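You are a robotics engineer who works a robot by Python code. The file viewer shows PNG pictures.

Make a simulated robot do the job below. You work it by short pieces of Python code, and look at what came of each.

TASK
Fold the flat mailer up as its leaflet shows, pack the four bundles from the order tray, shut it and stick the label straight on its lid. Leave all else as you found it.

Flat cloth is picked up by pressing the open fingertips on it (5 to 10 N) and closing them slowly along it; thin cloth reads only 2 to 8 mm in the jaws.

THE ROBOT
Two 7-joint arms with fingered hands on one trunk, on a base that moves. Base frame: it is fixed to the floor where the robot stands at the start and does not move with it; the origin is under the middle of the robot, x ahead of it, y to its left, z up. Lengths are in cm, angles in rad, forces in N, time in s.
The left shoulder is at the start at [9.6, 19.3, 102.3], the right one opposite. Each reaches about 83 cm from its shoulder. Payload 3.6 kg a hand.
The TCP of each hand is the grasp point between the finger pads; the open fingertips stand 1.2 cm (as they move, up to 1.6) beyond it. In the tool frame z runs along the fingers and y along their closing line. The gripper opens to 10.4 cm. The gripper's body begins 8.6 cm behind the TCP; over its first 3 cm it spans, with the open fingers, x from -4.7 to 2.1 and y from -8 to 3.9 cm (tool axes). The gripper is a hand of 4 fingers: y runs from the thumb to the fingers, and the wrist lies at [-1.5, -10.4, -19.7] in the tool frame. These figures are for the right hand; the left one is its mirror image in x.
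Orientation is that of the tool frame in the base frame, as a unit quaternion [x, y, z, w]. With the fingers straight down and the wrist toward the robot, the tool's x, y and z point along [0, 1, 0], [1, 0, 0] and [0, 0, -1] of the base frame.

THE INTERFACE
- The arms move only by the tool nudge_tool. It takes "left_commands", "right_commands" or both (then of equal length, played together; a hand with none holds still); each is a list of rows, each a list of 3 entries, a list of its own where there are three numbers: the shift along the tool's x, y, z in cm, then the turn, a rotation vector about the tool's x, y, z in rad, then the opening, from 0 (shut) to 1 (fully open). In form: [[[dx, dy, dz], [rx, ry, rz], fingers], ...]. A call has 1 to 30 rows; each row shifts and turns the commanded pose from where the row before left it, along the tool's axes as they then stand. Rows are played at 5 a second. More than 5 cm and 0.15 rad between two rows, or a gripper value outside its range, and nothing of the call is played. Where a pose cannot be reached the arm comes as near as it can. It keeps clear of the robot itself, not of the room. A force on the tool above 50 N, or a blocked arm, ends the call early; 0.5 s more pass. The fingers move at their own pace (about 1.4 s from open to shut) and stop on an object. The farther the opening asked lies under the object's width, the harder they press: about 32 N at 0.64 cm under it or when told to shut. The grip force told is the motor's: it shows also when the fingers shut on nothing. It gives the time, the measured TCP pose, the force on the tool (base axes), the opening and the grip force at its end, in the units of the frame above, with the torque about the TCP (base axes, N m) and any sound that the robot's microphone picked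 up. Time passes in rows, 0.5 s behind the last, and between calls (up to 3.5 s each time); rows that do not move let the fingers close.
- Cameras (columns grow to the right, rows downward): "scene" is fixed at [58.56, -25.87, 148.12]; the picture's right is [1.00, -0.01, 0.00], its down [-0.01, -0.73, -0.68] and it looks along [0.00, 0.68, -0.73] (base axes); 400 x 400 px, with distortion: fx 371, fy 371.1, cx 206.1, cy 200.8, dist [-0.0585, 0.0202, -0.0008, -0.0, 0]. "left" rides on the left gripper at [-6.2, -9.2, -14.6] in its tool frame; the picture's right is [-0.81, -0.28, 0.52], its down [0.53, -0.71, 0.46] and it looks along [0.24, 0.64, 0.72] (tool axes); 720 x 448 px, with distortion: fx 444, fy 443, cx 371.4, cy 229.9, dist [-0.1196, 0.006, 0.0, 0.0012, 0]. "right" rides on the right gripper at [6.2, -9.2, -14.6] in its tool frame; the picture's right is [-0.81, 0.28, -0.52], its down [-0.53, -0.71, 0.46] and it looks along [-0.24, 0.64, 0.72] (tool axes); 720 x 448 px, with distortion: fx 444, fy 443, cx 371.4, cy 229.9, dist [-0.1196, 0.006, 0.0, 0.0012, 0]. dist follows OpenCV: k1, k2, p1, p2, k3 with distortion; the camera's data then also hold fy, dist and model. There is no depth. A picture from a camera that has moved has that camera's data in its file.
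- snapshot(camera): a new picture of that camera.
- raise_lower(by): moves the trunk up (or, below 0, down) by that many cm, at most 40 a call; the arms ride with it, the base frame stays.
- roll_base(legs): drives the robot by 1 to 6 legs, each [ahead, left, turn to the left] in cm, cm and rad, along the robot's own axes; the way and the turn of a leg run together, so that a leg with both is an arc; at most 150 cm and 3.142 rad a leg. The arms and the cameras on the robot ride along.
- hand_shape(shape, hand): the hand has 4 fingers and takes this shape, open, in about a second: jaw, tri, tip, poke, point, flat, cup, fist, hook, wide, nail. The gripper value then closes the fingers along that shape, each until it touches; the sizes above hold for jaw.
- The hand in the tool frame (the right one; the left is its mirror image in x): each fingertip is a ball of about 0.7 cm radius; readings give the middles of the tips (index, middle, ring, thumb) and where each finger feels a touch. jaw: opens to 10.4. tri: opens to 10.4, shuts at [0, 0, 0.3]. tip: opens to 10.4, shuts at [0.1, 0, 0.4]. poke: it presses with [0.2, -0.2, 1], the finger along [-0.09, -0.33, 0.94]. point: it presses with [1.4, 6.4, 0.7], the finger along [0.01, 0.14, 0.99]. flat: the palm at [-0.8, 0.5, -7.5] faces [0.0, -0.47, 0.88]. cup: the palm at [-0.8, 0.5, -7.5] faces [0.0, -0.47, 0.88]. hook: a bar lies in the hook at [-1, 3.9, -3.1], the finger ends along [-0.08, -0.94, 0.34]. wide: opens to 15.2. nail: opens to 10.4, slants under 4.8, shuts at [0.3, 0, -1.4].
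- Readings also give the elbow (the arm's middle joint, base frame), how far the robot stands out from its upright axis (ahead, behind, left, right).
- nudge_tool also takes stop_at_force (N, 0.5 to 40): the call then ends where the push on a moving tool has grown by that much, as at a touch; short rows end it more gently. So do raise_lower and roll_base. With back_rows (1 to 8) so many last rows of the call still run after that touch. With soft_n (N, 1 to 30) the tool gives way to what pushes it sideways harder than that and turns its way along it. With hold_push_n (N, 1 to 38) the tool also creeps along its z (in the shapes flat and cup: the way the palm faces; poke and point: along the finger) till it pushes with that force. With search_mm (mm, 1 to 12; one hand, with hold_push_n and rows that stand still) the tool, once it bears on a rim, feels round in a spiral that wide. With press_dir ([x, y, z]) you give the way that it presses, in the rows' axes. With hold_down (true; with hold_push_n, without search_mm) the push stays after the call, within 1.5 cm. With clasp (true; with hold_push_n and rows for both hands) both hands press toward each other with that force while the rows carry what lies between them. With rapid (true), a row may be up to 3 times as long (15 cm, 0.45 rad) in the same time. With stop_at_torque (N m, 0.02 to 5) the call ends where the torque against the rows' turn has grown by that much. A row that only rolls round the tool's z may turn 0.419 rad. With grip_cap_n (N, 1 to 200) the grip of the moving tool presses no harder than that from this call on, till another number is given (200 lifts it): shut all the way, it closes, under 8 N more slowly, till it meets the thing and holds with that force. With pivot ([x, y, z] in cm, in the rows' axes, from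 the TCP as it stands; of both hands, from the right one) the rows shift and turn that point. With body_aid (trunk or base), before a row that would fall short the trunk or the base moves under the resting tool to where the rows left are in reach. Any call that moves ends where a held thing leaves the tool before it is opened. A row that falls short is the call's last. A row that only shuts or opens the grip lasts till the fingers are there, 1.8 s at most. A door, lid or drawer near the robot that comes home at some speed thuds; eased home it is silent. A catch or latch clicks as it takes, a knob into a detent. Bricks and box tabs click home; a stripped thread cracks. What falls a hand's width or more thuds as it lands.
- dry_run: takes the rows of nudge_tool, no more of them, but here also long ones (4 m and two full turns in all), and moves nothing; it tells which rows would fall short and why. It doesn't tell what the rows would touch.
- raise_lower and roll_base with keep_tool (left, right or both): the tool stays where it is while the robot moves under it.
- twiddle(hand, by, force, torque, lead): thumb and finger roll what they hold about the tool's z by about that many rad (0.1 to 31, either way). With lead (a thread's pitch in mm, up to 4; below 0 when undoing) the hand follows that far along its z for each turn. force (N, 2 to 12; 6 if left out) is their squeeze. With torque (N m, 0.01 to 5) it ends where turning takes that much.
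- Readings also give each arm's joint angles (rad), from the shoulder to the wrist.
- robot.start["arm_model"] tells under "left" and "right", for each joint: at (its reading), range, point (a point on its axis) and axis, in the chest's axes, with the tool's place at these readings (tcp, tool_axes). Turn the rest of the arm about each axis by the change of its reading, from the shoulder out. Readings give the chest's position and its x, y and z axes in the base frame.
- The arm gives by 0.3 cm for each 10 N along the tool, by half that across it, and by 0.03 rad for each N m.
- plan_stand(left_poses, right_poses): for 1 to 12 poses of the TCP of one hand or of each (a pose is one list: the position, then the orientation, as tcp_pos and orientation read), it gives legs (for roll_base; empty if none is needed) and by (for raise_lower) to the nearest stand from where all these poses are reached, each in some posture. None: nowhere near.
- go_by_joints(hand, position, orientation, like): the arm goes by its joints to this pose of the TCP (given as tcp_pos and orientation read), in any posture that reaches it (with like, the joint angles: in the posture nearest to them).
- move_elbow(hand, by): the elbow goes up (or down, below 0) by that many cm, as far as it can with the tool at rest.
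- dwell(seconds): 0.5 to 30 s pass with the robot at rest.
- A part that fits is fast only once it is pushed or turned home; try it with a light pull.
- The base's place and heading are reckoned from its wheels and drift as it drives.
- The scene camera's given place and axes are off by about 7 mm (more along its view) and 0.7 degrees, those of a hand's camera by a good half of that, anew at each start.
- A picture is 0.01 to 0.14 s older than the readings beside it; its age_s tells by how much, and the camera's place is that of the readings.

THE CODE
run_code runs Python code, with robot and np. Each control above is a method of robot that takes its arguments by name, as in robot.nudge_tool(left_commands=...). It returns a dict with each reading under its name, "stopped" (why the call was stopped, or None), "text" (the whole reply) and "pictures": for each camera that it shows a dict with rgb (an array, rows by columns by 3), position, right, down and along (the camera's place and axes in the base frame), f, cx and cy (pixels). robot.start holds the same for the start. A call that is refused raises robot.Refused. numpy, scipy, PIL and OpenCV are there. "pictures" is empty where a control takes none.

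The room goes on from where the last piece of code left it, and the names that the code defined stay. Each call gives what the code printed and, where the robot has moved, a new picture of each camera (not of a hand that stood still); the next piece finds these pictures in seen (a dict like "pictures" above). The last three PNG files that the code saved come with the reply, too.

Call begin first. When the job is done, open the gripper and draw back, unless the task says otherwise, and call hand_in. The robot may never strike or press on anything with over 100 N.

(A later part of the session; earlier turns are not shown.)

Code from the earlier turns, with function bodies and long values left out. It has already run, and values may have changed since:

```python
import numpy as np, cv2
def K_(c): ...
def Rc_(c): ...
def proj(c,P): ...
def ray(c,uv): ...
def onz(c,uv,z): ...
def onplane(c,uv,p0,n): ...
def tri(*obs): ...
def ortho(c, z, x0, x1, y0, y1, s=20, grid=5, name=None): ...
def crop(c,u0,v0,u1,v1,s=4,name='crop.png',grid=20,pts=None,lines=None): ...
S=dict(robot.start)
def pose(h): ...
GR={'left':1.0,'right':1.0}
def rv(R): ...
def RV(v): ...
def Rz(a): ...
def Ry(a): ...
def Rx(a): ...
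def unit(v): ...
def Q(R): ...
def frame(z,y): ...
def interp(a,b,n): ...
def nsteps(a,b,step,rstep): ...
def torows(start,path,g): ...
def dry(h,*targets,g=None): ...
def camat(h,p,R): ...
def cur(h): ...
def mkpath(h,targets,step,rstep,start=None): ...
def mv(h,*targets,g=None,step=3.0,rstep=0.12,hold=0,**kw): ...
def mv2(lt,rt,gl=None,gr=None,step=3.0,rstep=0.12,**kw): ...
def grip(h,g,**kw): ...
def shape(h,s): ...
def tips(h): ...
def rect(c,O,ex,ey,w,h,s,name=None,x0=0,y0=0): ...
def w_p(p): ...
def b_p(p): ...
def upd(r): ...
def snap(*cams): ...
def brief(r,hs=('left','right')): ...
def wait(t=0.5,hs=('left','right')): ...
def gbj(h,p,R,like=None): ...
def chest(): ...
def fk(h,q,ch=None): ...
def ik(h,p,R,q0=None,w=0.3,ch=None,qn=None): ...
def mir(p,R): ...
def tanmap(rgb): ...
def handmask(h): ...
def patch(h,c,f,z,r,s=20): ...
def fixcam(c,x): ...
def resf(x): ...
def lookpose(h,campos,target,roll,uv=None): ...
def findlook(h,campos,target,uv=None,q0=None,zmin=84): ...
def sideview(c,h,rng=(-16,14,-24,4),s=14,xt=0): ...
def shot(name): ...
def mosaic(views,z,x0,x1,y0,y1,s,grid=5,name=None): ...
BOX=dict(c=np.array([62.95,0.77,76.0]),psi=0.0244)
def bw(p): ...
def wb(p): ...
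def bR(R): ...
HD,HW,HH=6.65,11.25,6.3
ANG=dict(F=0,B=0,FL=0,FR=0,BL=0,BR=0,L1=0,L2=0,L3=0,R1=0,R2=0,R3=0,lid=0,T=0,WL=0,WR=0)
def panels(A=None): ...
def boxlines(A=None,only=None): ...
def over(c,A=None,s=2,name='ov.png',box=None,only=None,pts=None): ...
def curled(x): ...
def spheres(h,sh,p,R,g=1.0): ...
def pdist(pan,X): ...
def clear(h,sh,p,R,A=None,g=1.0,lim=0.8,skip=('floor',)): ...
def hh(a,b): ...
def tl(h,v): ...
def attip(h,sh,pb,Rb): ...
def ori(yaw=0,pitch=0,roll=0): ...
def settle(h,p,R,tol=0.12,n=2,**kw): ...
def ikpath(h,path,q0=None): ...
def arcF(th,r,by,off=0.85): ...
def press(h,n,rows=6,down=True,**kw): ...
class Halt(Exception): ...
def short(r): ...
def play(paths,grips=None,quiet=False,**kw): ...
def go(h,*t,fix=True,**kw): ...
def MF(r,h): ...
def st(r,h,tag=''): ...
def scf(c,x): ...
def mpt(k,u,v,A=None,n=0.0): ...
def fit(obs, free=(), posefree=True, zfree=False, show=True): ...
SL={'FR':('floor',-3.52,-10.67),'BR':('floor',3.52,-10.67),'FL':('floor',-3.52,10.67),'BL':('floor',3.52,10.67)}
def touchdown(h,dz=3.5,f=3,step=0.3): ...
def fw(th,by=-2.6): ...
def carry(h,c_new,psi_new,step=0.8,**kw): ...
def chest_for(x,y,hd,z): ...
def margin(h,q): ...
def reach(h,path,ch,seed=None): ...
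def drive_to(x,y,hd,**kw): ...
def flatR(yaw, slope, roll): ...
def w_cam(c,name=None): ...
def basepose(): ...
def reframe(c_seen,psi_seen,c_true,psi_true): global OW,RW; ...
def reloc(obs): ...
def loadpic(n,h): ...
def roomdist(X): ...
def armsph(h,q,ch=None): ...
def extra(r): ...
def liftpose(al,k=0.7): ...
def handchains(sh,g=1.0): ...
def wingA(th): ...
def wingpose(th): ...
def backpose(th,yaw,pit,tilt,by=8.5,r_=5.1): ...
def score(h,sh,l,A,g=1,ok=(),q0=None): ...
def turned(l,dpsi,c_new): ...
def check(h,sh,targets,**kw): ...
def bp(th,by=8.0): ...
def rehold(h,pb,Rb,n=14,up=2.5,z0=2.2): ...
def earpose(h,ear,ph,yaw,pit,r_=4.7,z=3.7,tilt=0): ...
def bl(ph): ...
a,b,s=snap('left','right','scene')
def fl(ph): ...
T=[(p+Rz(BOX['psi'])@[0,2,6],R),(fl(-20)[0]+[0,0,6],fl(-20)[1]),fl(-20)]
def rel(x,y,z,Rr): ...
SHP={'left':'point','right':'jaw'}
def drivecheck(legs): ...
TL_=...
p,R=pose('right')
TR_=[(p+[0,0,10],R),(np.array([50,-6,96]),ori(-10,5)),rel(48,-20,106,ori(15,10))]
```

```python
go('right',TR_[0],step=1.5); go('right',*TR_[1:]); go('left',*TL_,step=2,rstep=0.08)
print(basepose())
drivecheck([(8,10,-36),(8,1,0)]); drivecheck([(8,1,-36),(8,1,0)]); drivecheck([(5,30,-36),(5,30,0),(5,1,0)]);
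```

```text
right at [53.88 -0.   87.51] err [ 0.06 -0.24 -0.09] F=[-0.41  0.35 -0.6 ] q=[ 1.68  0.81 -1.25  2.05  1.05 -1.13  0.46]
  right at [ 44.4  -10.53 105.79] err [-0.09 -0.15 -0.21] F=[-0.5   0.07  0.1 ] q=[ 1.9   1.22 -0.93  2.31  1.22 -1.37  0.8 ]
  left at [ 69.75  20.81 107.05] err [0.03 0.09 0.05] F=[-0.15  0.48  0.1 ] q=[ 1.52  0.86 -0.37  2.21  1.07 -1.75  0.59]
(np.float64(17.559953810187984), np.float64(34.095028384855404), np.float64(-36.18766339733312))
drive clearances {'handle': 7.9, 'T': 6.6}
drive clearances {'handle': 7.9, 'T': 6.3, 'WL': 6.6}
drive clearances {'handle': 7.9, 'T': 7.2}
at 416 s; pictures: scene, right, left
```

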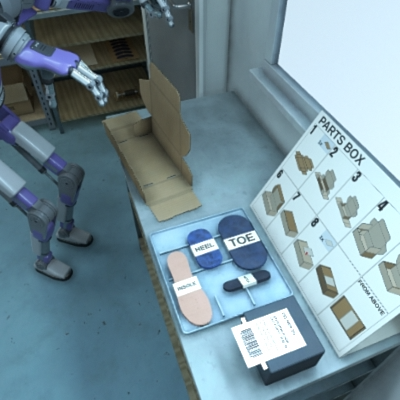

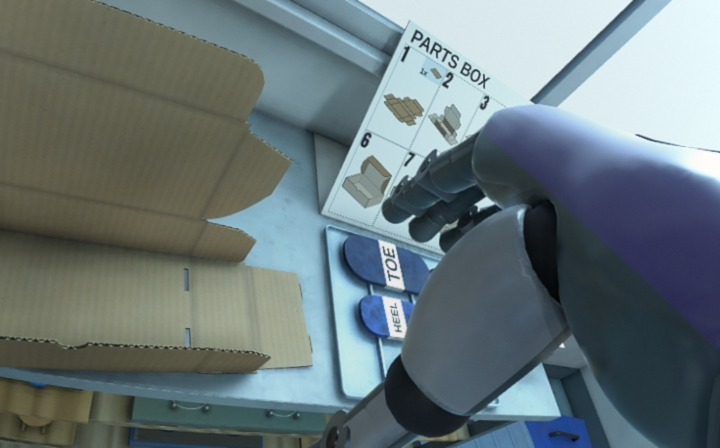

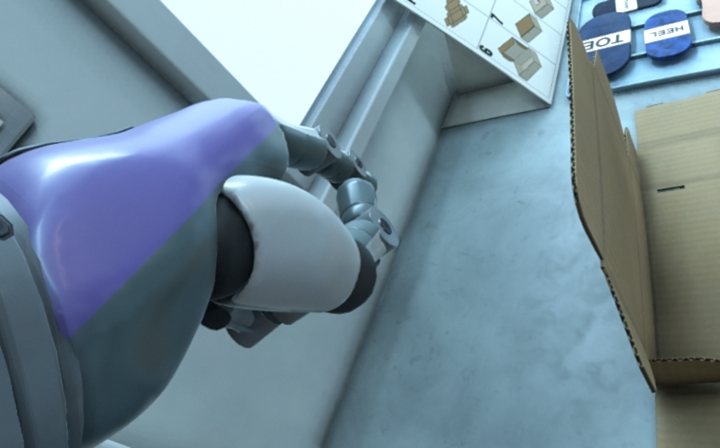

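```python
drive_to(8.5,10,-36.2); drivecheck([(8.5,10,0),(8.5,1,0)]); drive_to(8.5,10,0); drive_to(8.5,1,0)
T1=[([52,22,102],ori(-20,5))]; T2=[([52,-20,102],ori(20,5))]
check('left','point',T1); check('right','jaw',T2)
mv2(T1,T2)
a,b,s=snap('left','right','scene'); over(a,name='oa.png'); over(b,name='ob.png');
```

```text
t=421.0 stop=None
  left p=[ 60.48  -2.92 106.88] F=[-0.12  0.57 -1.1 ] T=[-0.01  0.    0.03] w=9.60 gf=0.1
  right p=[ 35.51 -34.35 105.75] F=[-0.54 -0.34  0.4 ] T=[-0.    0.05  0.  ] w=9.45 gf=0.0
  ! stops so far: 1
base [  8.1  10.3 -35.9] stands out [56.5, 26.9, 50.0, 54.9]
drive clearances {'T': 6.5}
t=423.7 stop=None
  left p=[ 58.42  30.25 106.99] F=[-0.78  0.49  0.6 ] T=[-0.01 -0.01  0.01] w=9.60 gf=0.0
  right p=[ 56.92  -9.73 105.67] F=[0.43 0.91 0.2 ] T=[ 0.    0.   -0.02] w=9.45 gf=0.1
  ! stops so far: 1
base [8.9 9.8 0.6] stands out [56.5, 26.9, 50.0, 54.9]
t=425.8 stop=None
  left p=[ 58.26  21.26 106.84] F=[-0.26  1.36 -0.5 ] T=[-0.01  0.04  0.  ] w=9.60 gf=0.0
  right p=[ 56.3  -18.74 105.73] F=[-0.72  0.36  0.5 ] T=[-0.    0.02  0.02] w=9.45 gf=0.0
  ! stops so far: 1
base [8.4 1.3 0.1] stands out [56.5, 26.9, 50.0, 54.9]
check left n=4 reach err 0.00 margin 0.10 qend [ 1.26  1.01 -0.22  2.41  1.2  -1.69  0.6 ] {}
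check right n=3 reach err 0.00 margin 0.10 qend [ 1.82  1.37 -0.95  2.41  1.33 -1.27  0.71] {}
t=427.7 stop=None
  left p=[ 51.88  21.94 102.25] F=[-0.04 -0.41 -0.4 ] T=[-0.02  0.02  0.  ] w=9.60 gf=0.1
  right p=[ 52.15 -20.12 101.79] F=[-0.06  0.13 -0.3 ] T=[-0.   -0.01  0.  ] w=9.45 gf=0.1
  ! stops so far: 1
  left err p=[-0.12 -0.06  0.25] r=[ 0.01 -0.01 -0.  ] q=[ 1.27  1.   -0.23  2.41  1.2  -1.69  0.6 ]
  right err p=[ 0.15 -0.12 -0.21] r=[ 0.01 -0.   -0.  ] q=[ 1.8   1.37 -0.94  2.4   1.31 -1.26  0.71]
at 428 s; pictures: scene, right, left, oa.png, ob.png
```

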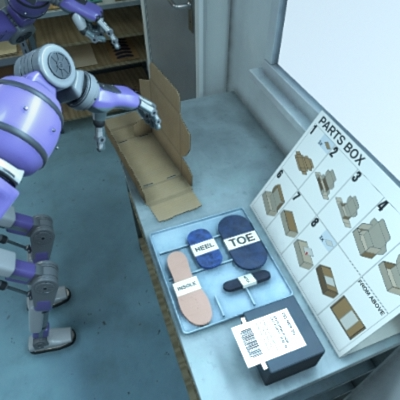

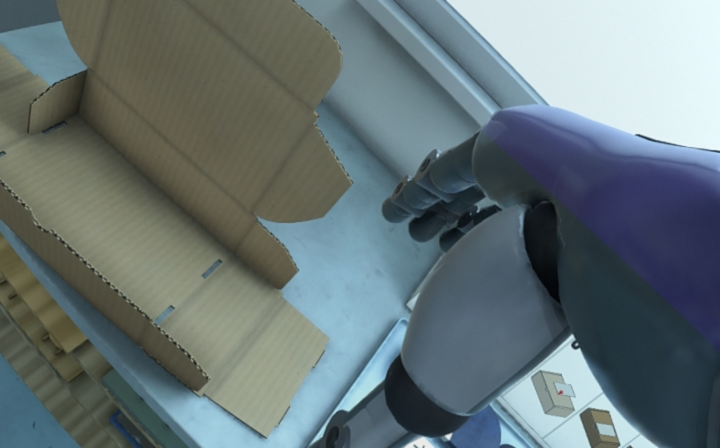

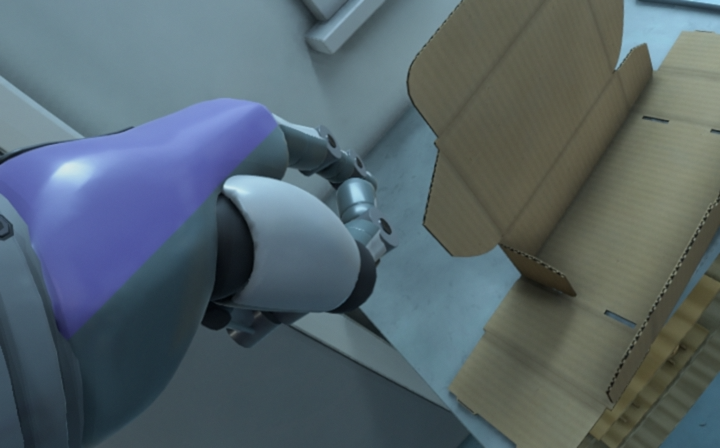

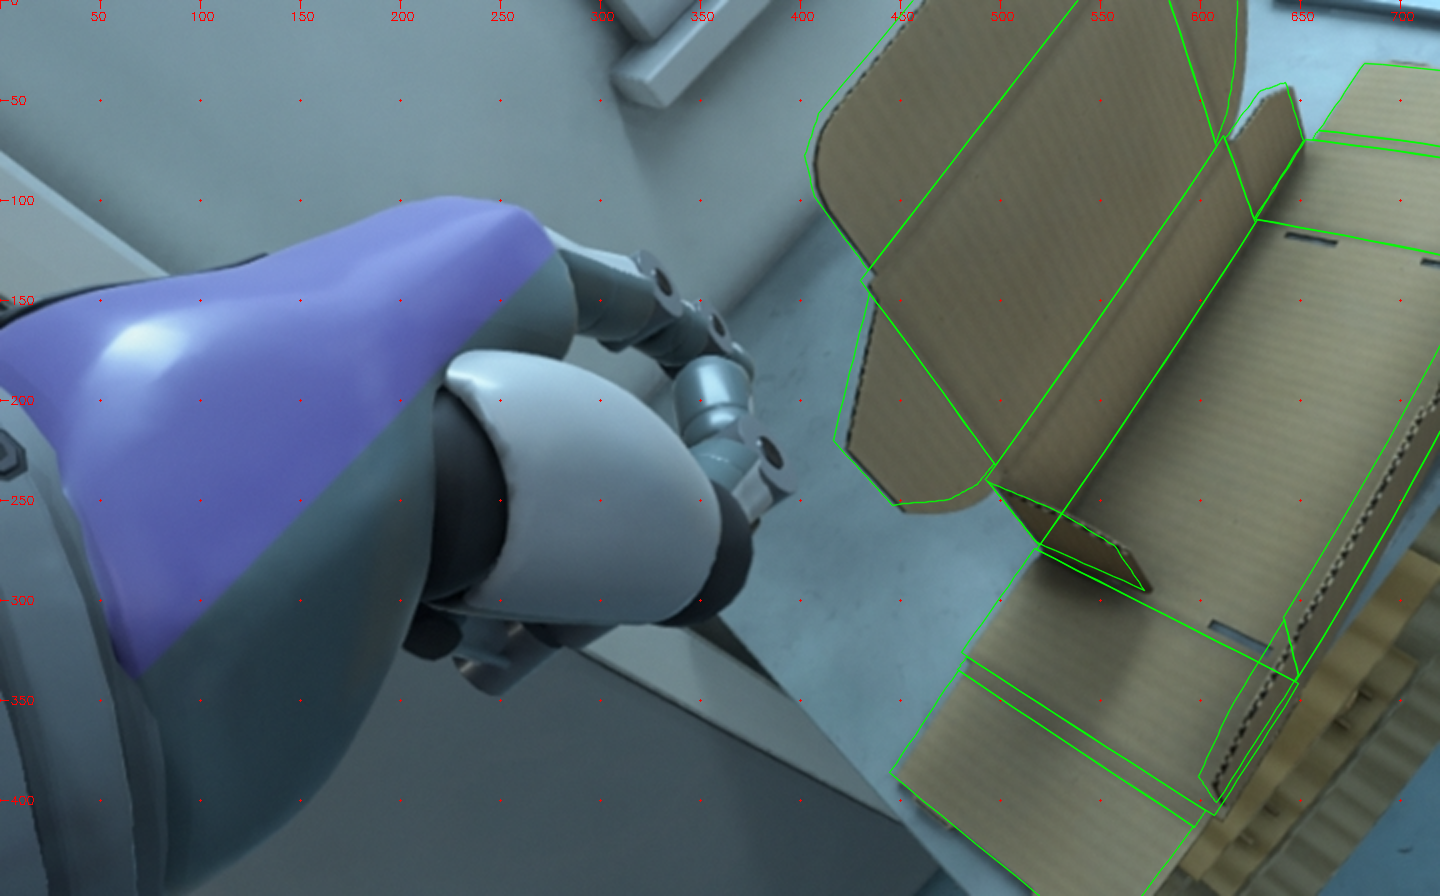

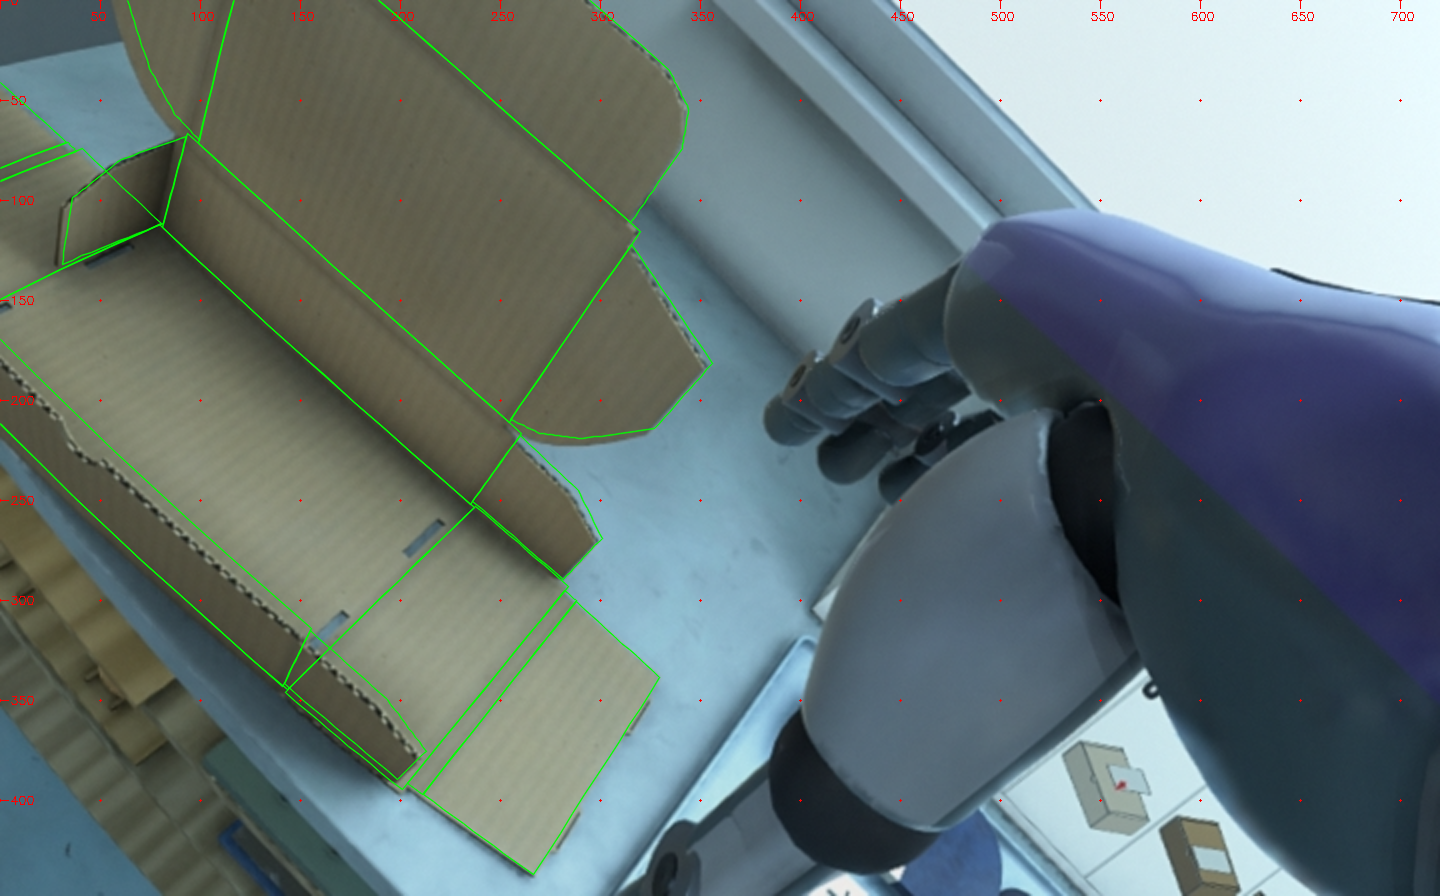

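```python
fit([(a,SL['BR']+(.15,),(655.5,119)),(a,('L3',5.95,6.1,.15),(448,389)),(a,('R3',5.95,6.1,.15),(682.5,31)),(a,('FL',6.2,4.5),(607,393)),(a,('F',6.3,-10),('F',6.3,10),(700,222)),(a,('lid',12.9,10.2,.15),(436,141)),(a,('WL',5.4,10.5,.15),(424,225)),(a,('BL',6.2,4.5),(559,273)),
     (b,SL['BR']+(.15,),(212,269.5)),(b,('R3',5.95,6.1,.15),(329,338.5)),(b,('R3',5.95,-6.1,.15),(267,437)),(b,('BR',6.2,4.5,.15),(298,270)),(b,('FR',6.2,4.5),(209,379)),(b,('lid',12.9,-10.2,.15),(317,116)),(b,('B',6.3,-10.2,.15),(256,215)),(b,('BL',6.2,4.5),(31,103))],free=['F','B','lid','WL','BL'])
HR=(bw([-4.9,-2.0,10]),bR(ori(0,0))); HR2=(bw([-4.9,-2.0,2.4]),HR[1])
check('right','jaw',[(np.array([50,-10,92]),ori(10,0)),HR,HR2],boxlim=1.2)
def fl(ph): return earpose('left','FL',ph,np.interp(ph,[0,60,125],[-55,-65,-75]),np.interp(ph,[0,120],[12,15]),z=np.interp(ph,[60,125],[3.7,4.2]))
for ph in (-20,0,30,60,90,110,135): print(ph,clear('left','point',*fl(ph),{'FL':max(ph,0)},lim=1.5),hh(('left','point',*fl(ph)),('right','jaw',*HR2)))
TL_=[(fl(-22)[0]+[0,0,9],fl(-22)[1]),fl(-22)]
check('left','point',TL_+[fl(t) for t in (0,30,60,90,110,135)],lim=6,skip=('floor','FL'))
```

```text
fit c [58.17  0.7  76.05] psi 8.53 deg {'F': np.float64(88.3), 'B': np.float64(84.6), 'lid': np.float64(3.7), 'WL': np.float64(16.6), 'BL': np.float64(91.7)} res [ 0.3 -1.  -0.7  0.1 -0.2 -0.6  0.1 -0.9  1.1 -0.6  1.2  0.1 -1.7  2.4  0.7 -0.1 -1.2  0.1 -0.2 -0.4  1.1  0.4  0.3  1.3 -0.1 -0.8  0.9 -4.8 -2.8  1.2 -2.2]
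check right n=15 reach err 1.21 margin 0.04 qend [ 1.59  0.62 -1.55  2.15  0.43 -1.45  1.42] {'F:thumb': (1.1, 14)}
Traceback (most recent call last):
  File "code82", line 5, in <module>
    check('right','jaw',[(np.array([50,-10,92]),ori(10,0)),HR,HR2],boxlim=1.2)
    ~~~~~^^^^^^^^^^^^^^^^^^^^^^^^^^^^^^^^^^^^^^^^^^^^^^^^^^^^^^^^^^^^^^^^^^^^^
  File "code69", line 8, in check
    if float(t.split('reach err ')[1].split()[0])>0.6: raise Halt('out of reach')
                                                       ^^^^^^^^^^^^^^^^^^^^^^^^^^
Halt: out of reach
at 428 s; pictures: none, as the robot has not moved
```

```python
TR_=[(np.array([55,-10,95]),ori(5,0)),HR,HR2]
check('right','jaw',TR_,boxlim=1.2)
def fl(ph): return earpose('left','FL',ph,np.interp(ph,[0,60,125],[-55,-65,-75]),np.interp(ph,[0,120],[12,15]),z=np.interp(ph,[60,125],[3.7,4.2]))
for ph in (-20,0,30,60,90,110,135): print(ph,clear('left','point',*fl(ph),{'FL':max(ph,0)},lim=1.5),hh(('left','point',*fl(ph)),('right','jaw',*HR2)))
TL_=[(np.array([52,22,91]),ori(-45,10)),(fl(-22)[0]+[0,0,6],fl(-22)[1]),fl(-22)]
check('left','point',TL_+[fl(t) for t in (0,30,60,90,110,135)],lim=6,skip=('floor','FL'))
```

```text
check right n=15 reach err 0.00 margin 0.10 qend [ 1.52  0.62 -1.47  2.15  0.41 -1.47  1.36] {'F:thumb': (1.1, 14)}
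-20 {} (14.3, 'index', 'cam')
0 {'FL:index': 0.1} (15.1, 'index', 'cam')
30 {'FL:index': 0.1} (16.0, 'index', 'cam')
60 {'FL:index': 0.1} (14.4, 'index', 'index')
90 {'FL:index': 0.1} (12.0, 'index', 'index')
110 {'FL:index': 0.1} (10.3, 'index', 'index')
135 {'FL:index': 0.1} (8.6, 'index', 'index')
check left n=22 reach err 0.94 margin 0.04 qend [ 0.67  0.71 -0.26  1.97  1.34 -1.13 -0.75] {}
Traceback (most recent call last):
  File "code83", line 7, in <module>
    check('left','point',TL_+[fl(t) for t in (0,30,60,90,110,135)],lim=6,skip=('floor','FL'))
    ~~~~~^^^^^^^^^^^^^^^^^^^^^^^^^^^^^^^^^^^^^^^^^^^^^^^^^^^^^^^^^^^^^^^^^^^^^^^^^^^^^^^^^^^^
  File "code69", line 8, in check
    if float(t.split('reach err ')[1].split()[0])>0.6: raise Halt('out of reach')
                                                       ^^^^^^^^^^^^^^^^^^^^^^^^^^
Halt: out of reach
at 428 s; pictures: none, as the robot has not moved
```

```python
r=upd(robot.raise_lower(by=5)); brief(r); print(S['chest position'],S['trunk travel left (down, up)'])
check('right','jaw',TR_,boxlim=1.2)
TL_=[(np.array([54,23,93]),ori(-40,10)),(fl(-22)[0]+[0,0,6],fl(-22)[1]),fl(-22)]
check('left','point',TL_+[fl(t) for t in (0,30,60,90,110,135)],lim=6,skip=('floor','FL'))
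go('right',*TR_[:2]); go('right',HR2,step=1,stop_at_force=5); touchdown('right',1.5); press('right',14,rows=8)
go('left',*TL_[:2]); go('left',TL_[2],step=1,stop_at_force=4)
for tt in ([-5,10,25,40,55],[70,85,100,112,123,133]):
    r=mv('left',*[fl(t) for t in tt],step=0.6,rstep=0.05,hold=3,quiet=True,stop_at_force=6); st(r,'left',tt[-1])
    if r['stopped']: break
b0=snap('right')
r=mv('left',*[fl(t) for t in (116,98,82,66)],step=0.6,rstep=0.05,hold=2,quiet=True); st(r,'left')
a,b,s=snap('left','right','scene'); over(b0,{'FL':130},name='oa.png'); over(b,{'FL':90},name='ob.png');
```

```text
t=431.2 stop=None
  left p=[ 51.86  22.03 107.17] F=[ 0.54  0.34 -0.3 ] T=[-0.   -0.01  0.  ] w=9.60 gf=0.0
  right p=[ 52.05 -20.12 106.91] F=[ 1.27  0.29 -0.6 ] T=[-0.02  0.03 -0.01] w=9.45 gf=0.1
  ! stops so far: 1
[ 13.27   1.09 119.06] [-41.5, 12.1]
check right n=16 reach err 0.00 margin 0.13 qend [ 1.14  0.55 -1.23  2.01  0.23 -1.41  1.14] {'F:thumb': (1.1, 15)}
check left n=24 reach err 0.00 margin 0.14 qend [ 0.7   0.82 -0.54  1.82  1.46 -0.87 -0.86] {}
  right at [53.68 -2.   86.12] err [0.06 0.   0.07] F=[ 0.82 -0.08  0.3 ] q=[ 1.23  0.53 -1.13  2.16  0.36 -1.63  1.1 ]
  right at [53.77 -1.95 78.61] err [0.15 0.06 0.16] F=[-0.38  0.13 -0.4 ] q=[ 1.13  0.55 -1.22  2.01  0.22 -1.41  1.13]
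  !! ["stopped in row 5 (right hand): the force on the tool changed by as much as was asked; the commanded pose now lies on the row's line, as far along as the tool got"]
touchdown tip [ 1.13 -1.29  1.06] F [-0.62 -0.84  0.7 ] touch [None, [-0.87, 6.14, 1.1], None, None] | stopped in row 5 (right hand): the force on the tool changed by as much as was asked; the commanded pose now lies on the row's line, as far along as the tool got 
t=444.1 stop=None
  right p=[53.96 -1.74 77.25] F=[-3.58 -2.03 12.9 ] T=[ 0.03 -0.83 -0.16] w=9.41 gf=0.1
  ! left_mean force: [0.04, -0.05, -0.12]
  ! right_mean force: [-1.82, -2.25, 11.19]
  ! right_touch: [-, [-1.01, 6.07, 1.12], -, -]
  ! stops so far: 1
  left at [43.29 19.72 84.19] err [-0.06 -0.03 -0.05] F=[-0.47  0.48  0.1 ] q=[ 0.02  1.2  -0.1   2.37  0.97 -0.6  -0.06]
  left at [43.33 19.57 78.41] err [-0.02 -0.18  0.17] F=[-0.06  0.13  0.7 ] q=[ 0.1   1.09 -0.28  2.22  0.95 -0.52 -0.2 ]
55 tip [-3.51 14.8   3.6 ] F [-0.76  0.62 -0.36] touch [[-0.98, 6.87, 0.47], None, None, None] | None []
133 tip [-2.72  8.79  4.3 ] F [0.68 1.   0.31] touch [[-1.94, 6.9, 0.51], None, None, None] | None []
 tip [-2.91 13.81  3.74] F [-0.   -0.16  0.08] touch None | None []
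at 464 s; pictures: scene, right, left, oa.png, ob.png
```

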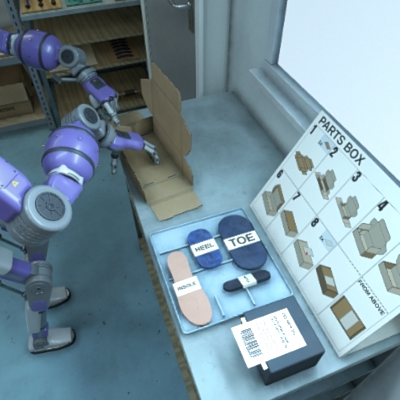

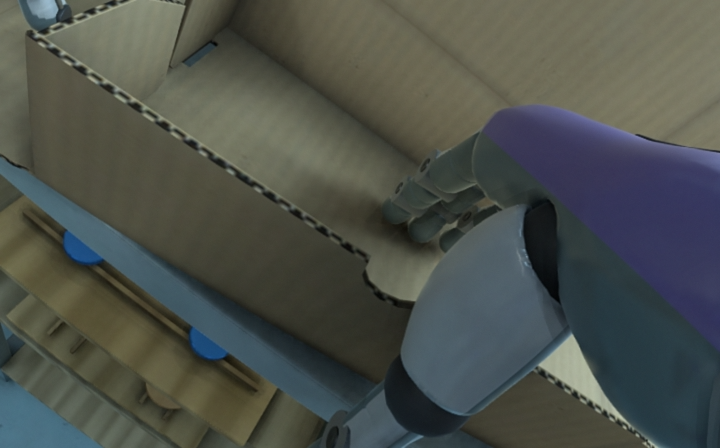

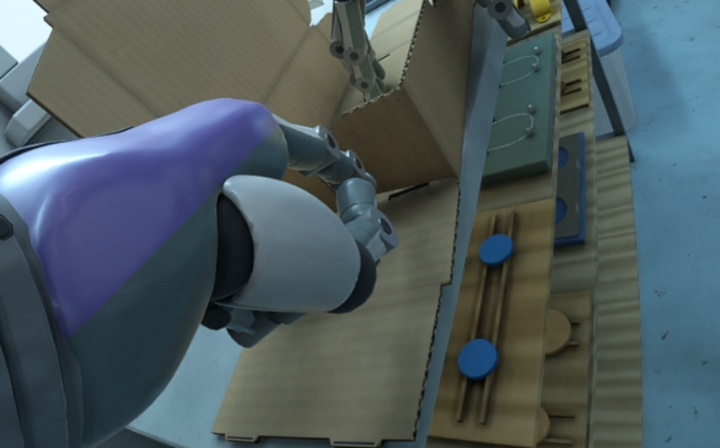

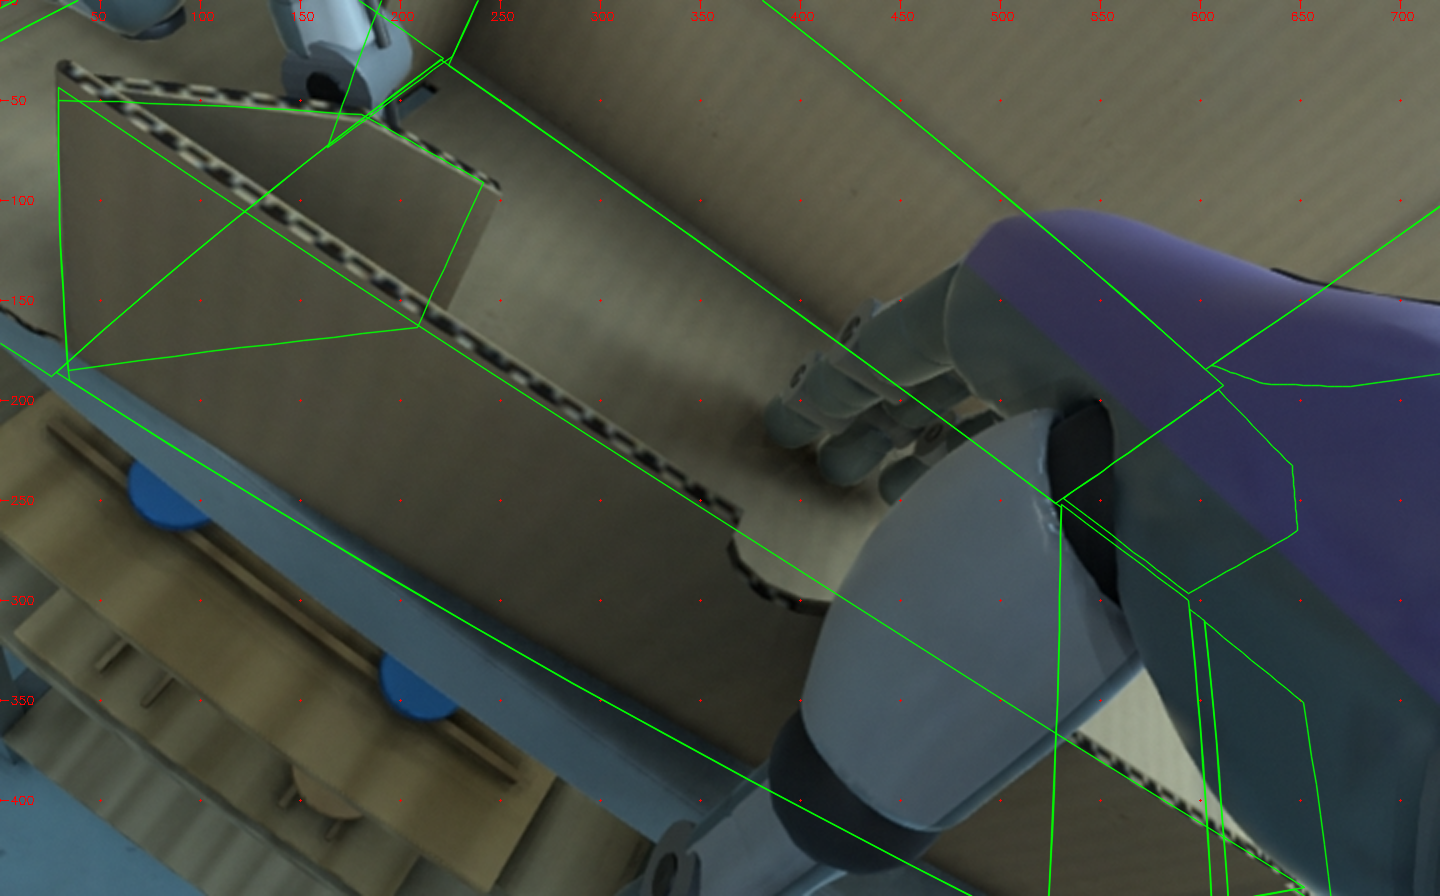

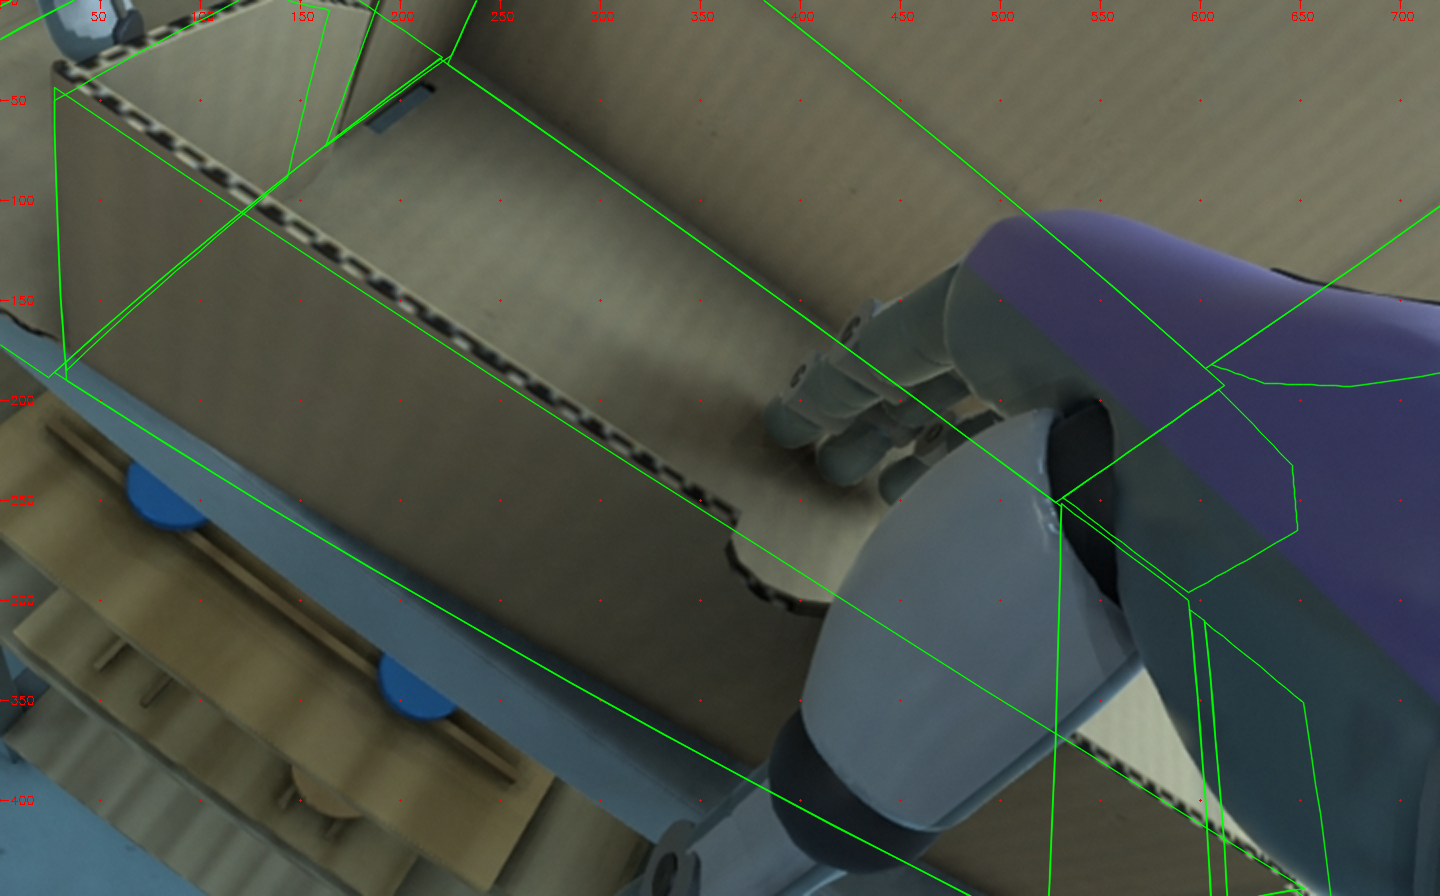

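```python
ANG['FL']=94
p,R=pose('left'); TL_=[(p+Rz(BOX['psi'])@[0,2,8],R),(np.array([52,22,92]),ori(-45,8))]
check('left','point',TL_)
p,R=pose('right'); TR_=[(p+[0,0,10],R),(np.array([54,-22,94]),ori(35,8))]
check('right','jaw',TR_)
go('left',*TL_); go('right',TR_[0],step=1.5); go('right',TR_[1])
shape('left','jaw'); shape('right','point'); SHP={'left':'jaw','right':'point'}
a,b,s=snap('left','right','scene'); over(a,name='oa.png'); over(b,name='ob.png');
```

```text
check left n=7 reach err 0.00 margin 0.30 qend [ 0.71  1.2  -0.35  2.21  1.28 -0.93 -0.08] {}
check right n=13 reach err 0.00 margin 0.20 qend [ 1.21  1.41 -0.9   2.21  1.23 -0.74  0.23] {}
  left at [52.04 21.97 92.02] err [ 0.04 -0.03  0.02] F=[-0.03 -0.09 -0.2 ] q=[ 0.72  1.22 -0.36  2.21  1.29 -0.92 -0.07]
  right at [54.2  -1.78 87.19] err [-0.12 -0.1   0.08] F=[-0.1 -0.6 -0.5] q=[ 1.23  0.53 -1.12  2.17  0.33 -1.62  1.1 ]
  right at [ 54.08 -21.97  94.02] err [0.08 0.03 0.02] F=[-0.48 -0.15  0.7 ] q=[ 1.18  1.41 -0.87  2.21  1.23 -0.75  0.23]
left jaw None [[-0.61, 5.91, 0.24], [1.13, 5.61, 0.54], [2.76, 5.35, 0.14], [-0.04, -5.67, 0.34]]
right point None [[1.53, 7.12, -0.32], [-1.0, -0.84, -5.4], [-2.53, -1.02, -5.83], [2.25, 3.94, -2.44]]
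at 479 s; pictures: scene, right, left, oa.png, ob.png
```

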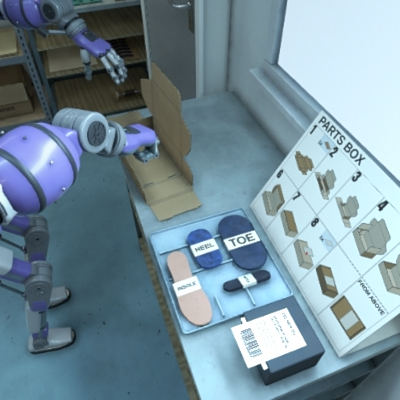

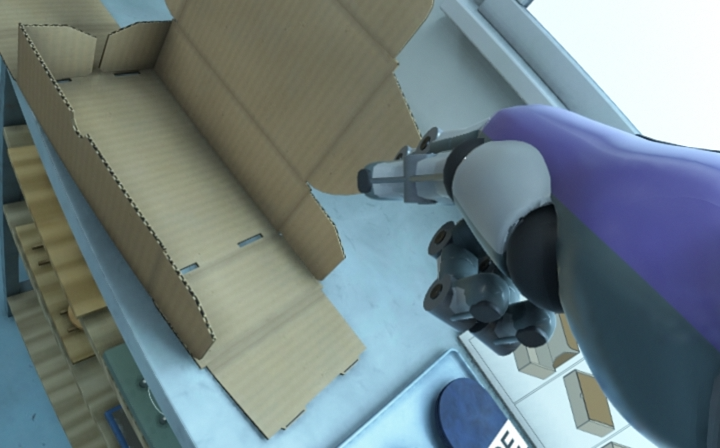

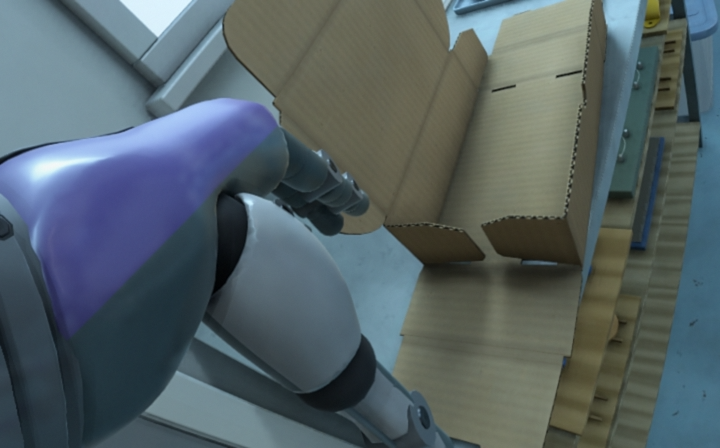

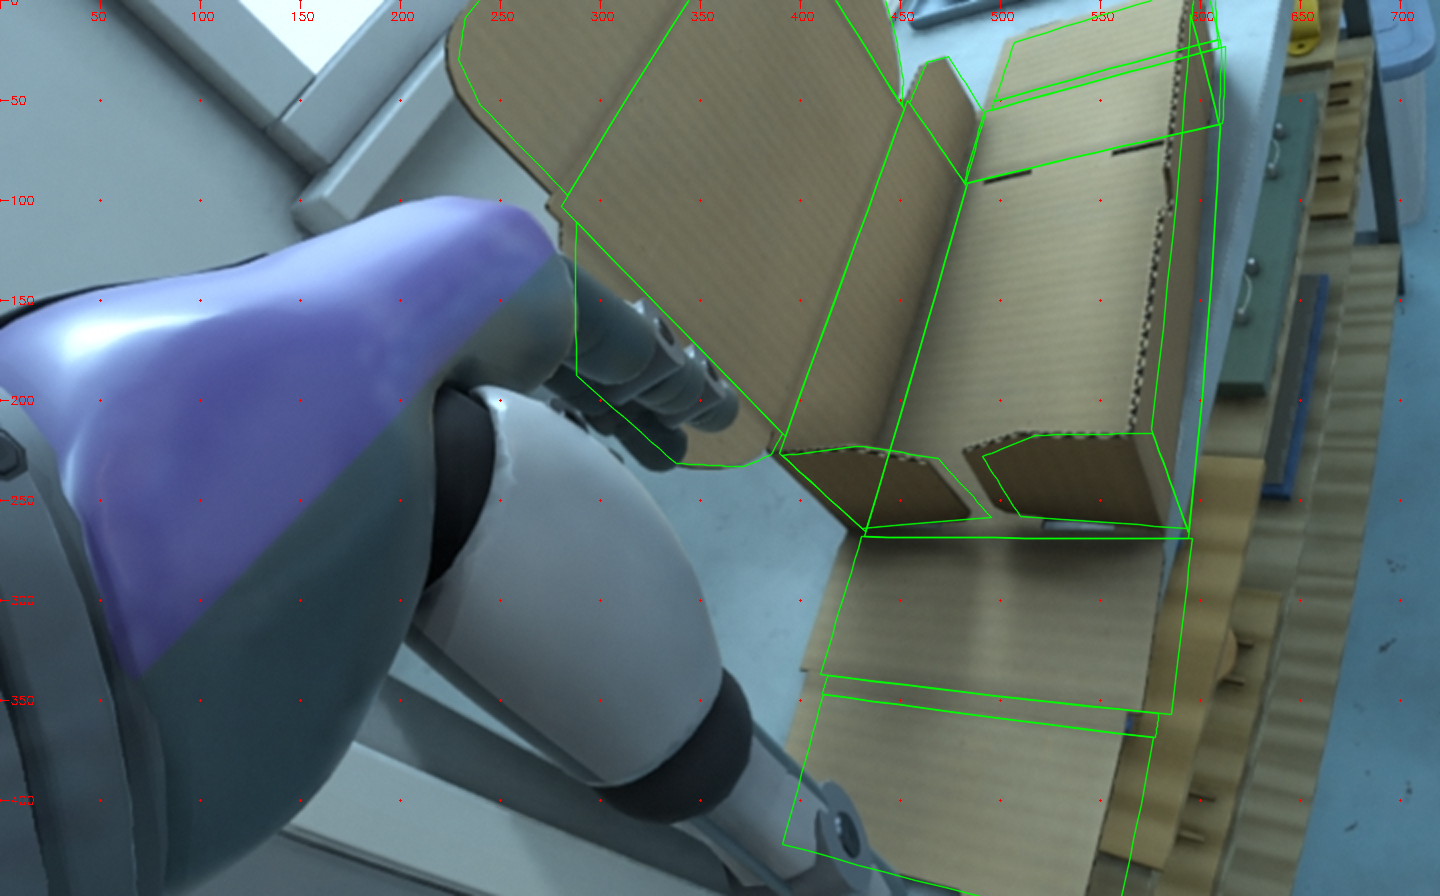

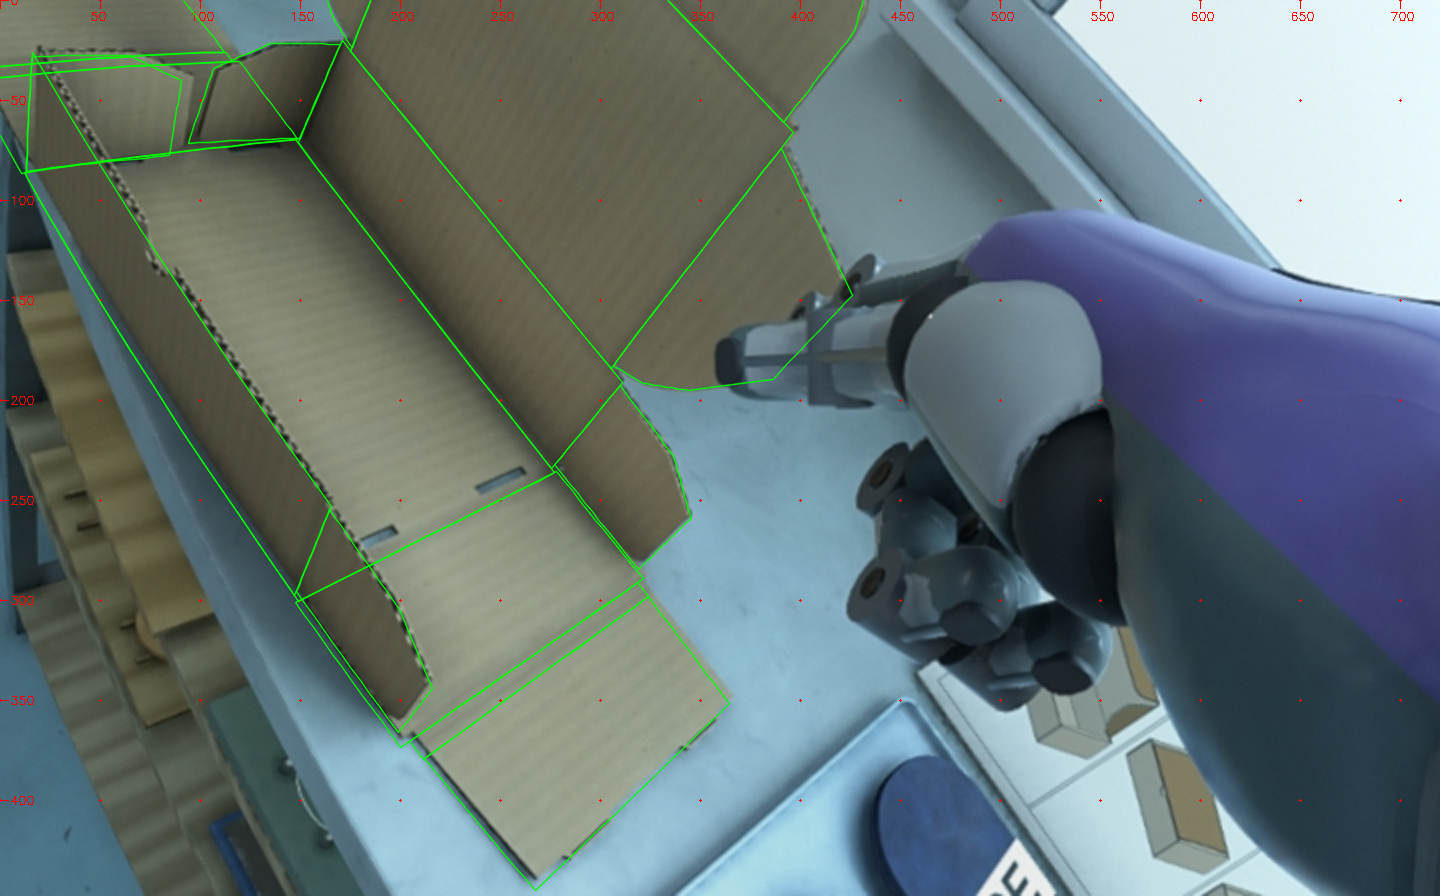

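```python
fit([(a,SL['BR']+(.15,),(504,88.5)),(a,SL['FR']+(.15,),(569,74)),(a,('L1',6.4,6.78,.15),(401,334)),(a,('L1',6.4,-6.78,.15),(571,356)),(a,('F',6.3,11),(566,216)),(a,('FL',6.2,4.5),(482,225)),(a,('BL',6.2,4.5),(463,231)),(a,('lid',12.9,10.2,.15),(274,103)),
     (b,SL['BR']+(.15,),(250,240)),(b,('R3',5.95,6.1,.15),(366,347)),(b,('R3',5.95,-6.1,.15),(268,438)),(b,('BR',6.2,4.5,.15),(344,257)),(b,('FR',6.2,4.5),(214,340)),(b,('F',6.3,11),(20,25)),(b,('lid',12.9,-10.2,.15),(397,64))],free=['F','B','lid','FL','BL'])
KY=(bw([-HD,-0.5,4.7]),bR(ori(-68,0)))
K2=turned((KY[0],bR(ori(-76,0))),0.0244-BOX['psi'],[56.0,0.8])
check('left','jaw',[(KY[0]+[0,0,6],KY[1]),KY],g=1,boxlim=1.5); print(hh(('left','jaw',*KY),('right','point',*pose('right'))))
go('left',(KY[0]+[0,0,6],KY[1])); go('left',KY,step=1,stop_at_force=4)
go('left',(KY[0],bR(ori(-75,0))),fix=False)
r=mv('left',K2,step=0.4,rstep=0.03,hold=2,stop_at_force=8)
BOX['c'][:2]=[56.0,0.8]; BOX['psi']=0.0244
p,R=pose('left'); go('left',(p,bR(ori(-69,0))),(p+[0,0,5.5],bR(ori(-69,0))),step=1)
a,b,s=snap('left','right','scene'); over(b,name='ob.png'); print(S['right_fingertips'])
```

```text
fit c [58.75  0.93 76.05] psi 7.75 deg {'F': np.float64(85.4), 'B': np.float64(86.9), 'lid': np.float64(0.8), 'FL': np.float64(95.8), 'BL': np.float64(92.8)} res [ 0.3  0.2  2.  -0.1 -1.1  1.5 -0.5  2.2  1.3  2.1  1.   0.3  0.1  0.   0.8  1.6  2.  -0.4  0.4  1.4  0.8  1.1  1.1  1.   1.4 -0.4  0.4 -1.6  0.4  1.1]
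check left n=13 reach err 0.00 margin 0.29 qend [ 1.04  0.47 -0.93  1.92  0.77 -1.2  -0.02] {'F:index': (1.0, 12), 'F:thumb': (0.4, 12)}
(14.3, 'index', 'index')
  left at [52.2  -0.52 86.67] err [-0.03 -0.05 -0.08] F=[ 0.38  0.18 -0.7 ] q=[ 1.13  0.47 -0.89  2.01  0.84 -1.34  0.05]
  left at [52.28 -0.39 80.77] err [0.04 0.07 0.02] F=[-1.07  0.27  0.7 ] q=[ 1.03  0.48 -0.92  1.92  0.77 -1.19 -0.02]
  left at [52.24 -0.4  80.94] err [0.01 0.06 0.19] F=[0.1 0.6 1.2] q=[ 1.07  0.48 -0.94  1.88  0.89 -1.18 -0.18]
t=486.9 stop=None
  left p=[49.34  0.24 80.65] F=[-0.01  1.49 -0.2 ] T=[-0.   -0.03  0.02] w=10.38 gf=0.0
  ! left_mean force: [-0.12, 0.01, 0.13]
  ! right_mean force: [0.07, 0.03, 0.18]
  ! stops so far: 1
  left err p=[-0.03  0.1  -0.1 ] r=[0.   0.01 0.  ] q=[ 1.06  0.53 -0.96  1.94  0.96 -1.19 -0.27]
  left at [49.34  0.33 86.01] err [ 0.    0.09 -0.14] F=[ 0.95 -0.02  0.3 ] q=[ 1.1   0.53 -0.9   2.08  0.92 -1.32 -0.05]
[[1.44, 6.28, -0.02], [-0.92, -0.62, -5.75], [-2.5, -0.97, -6.23], [1.8, 2.97, -2.62]]
at 490 s; pictures: scene, right, left, ob.png
```

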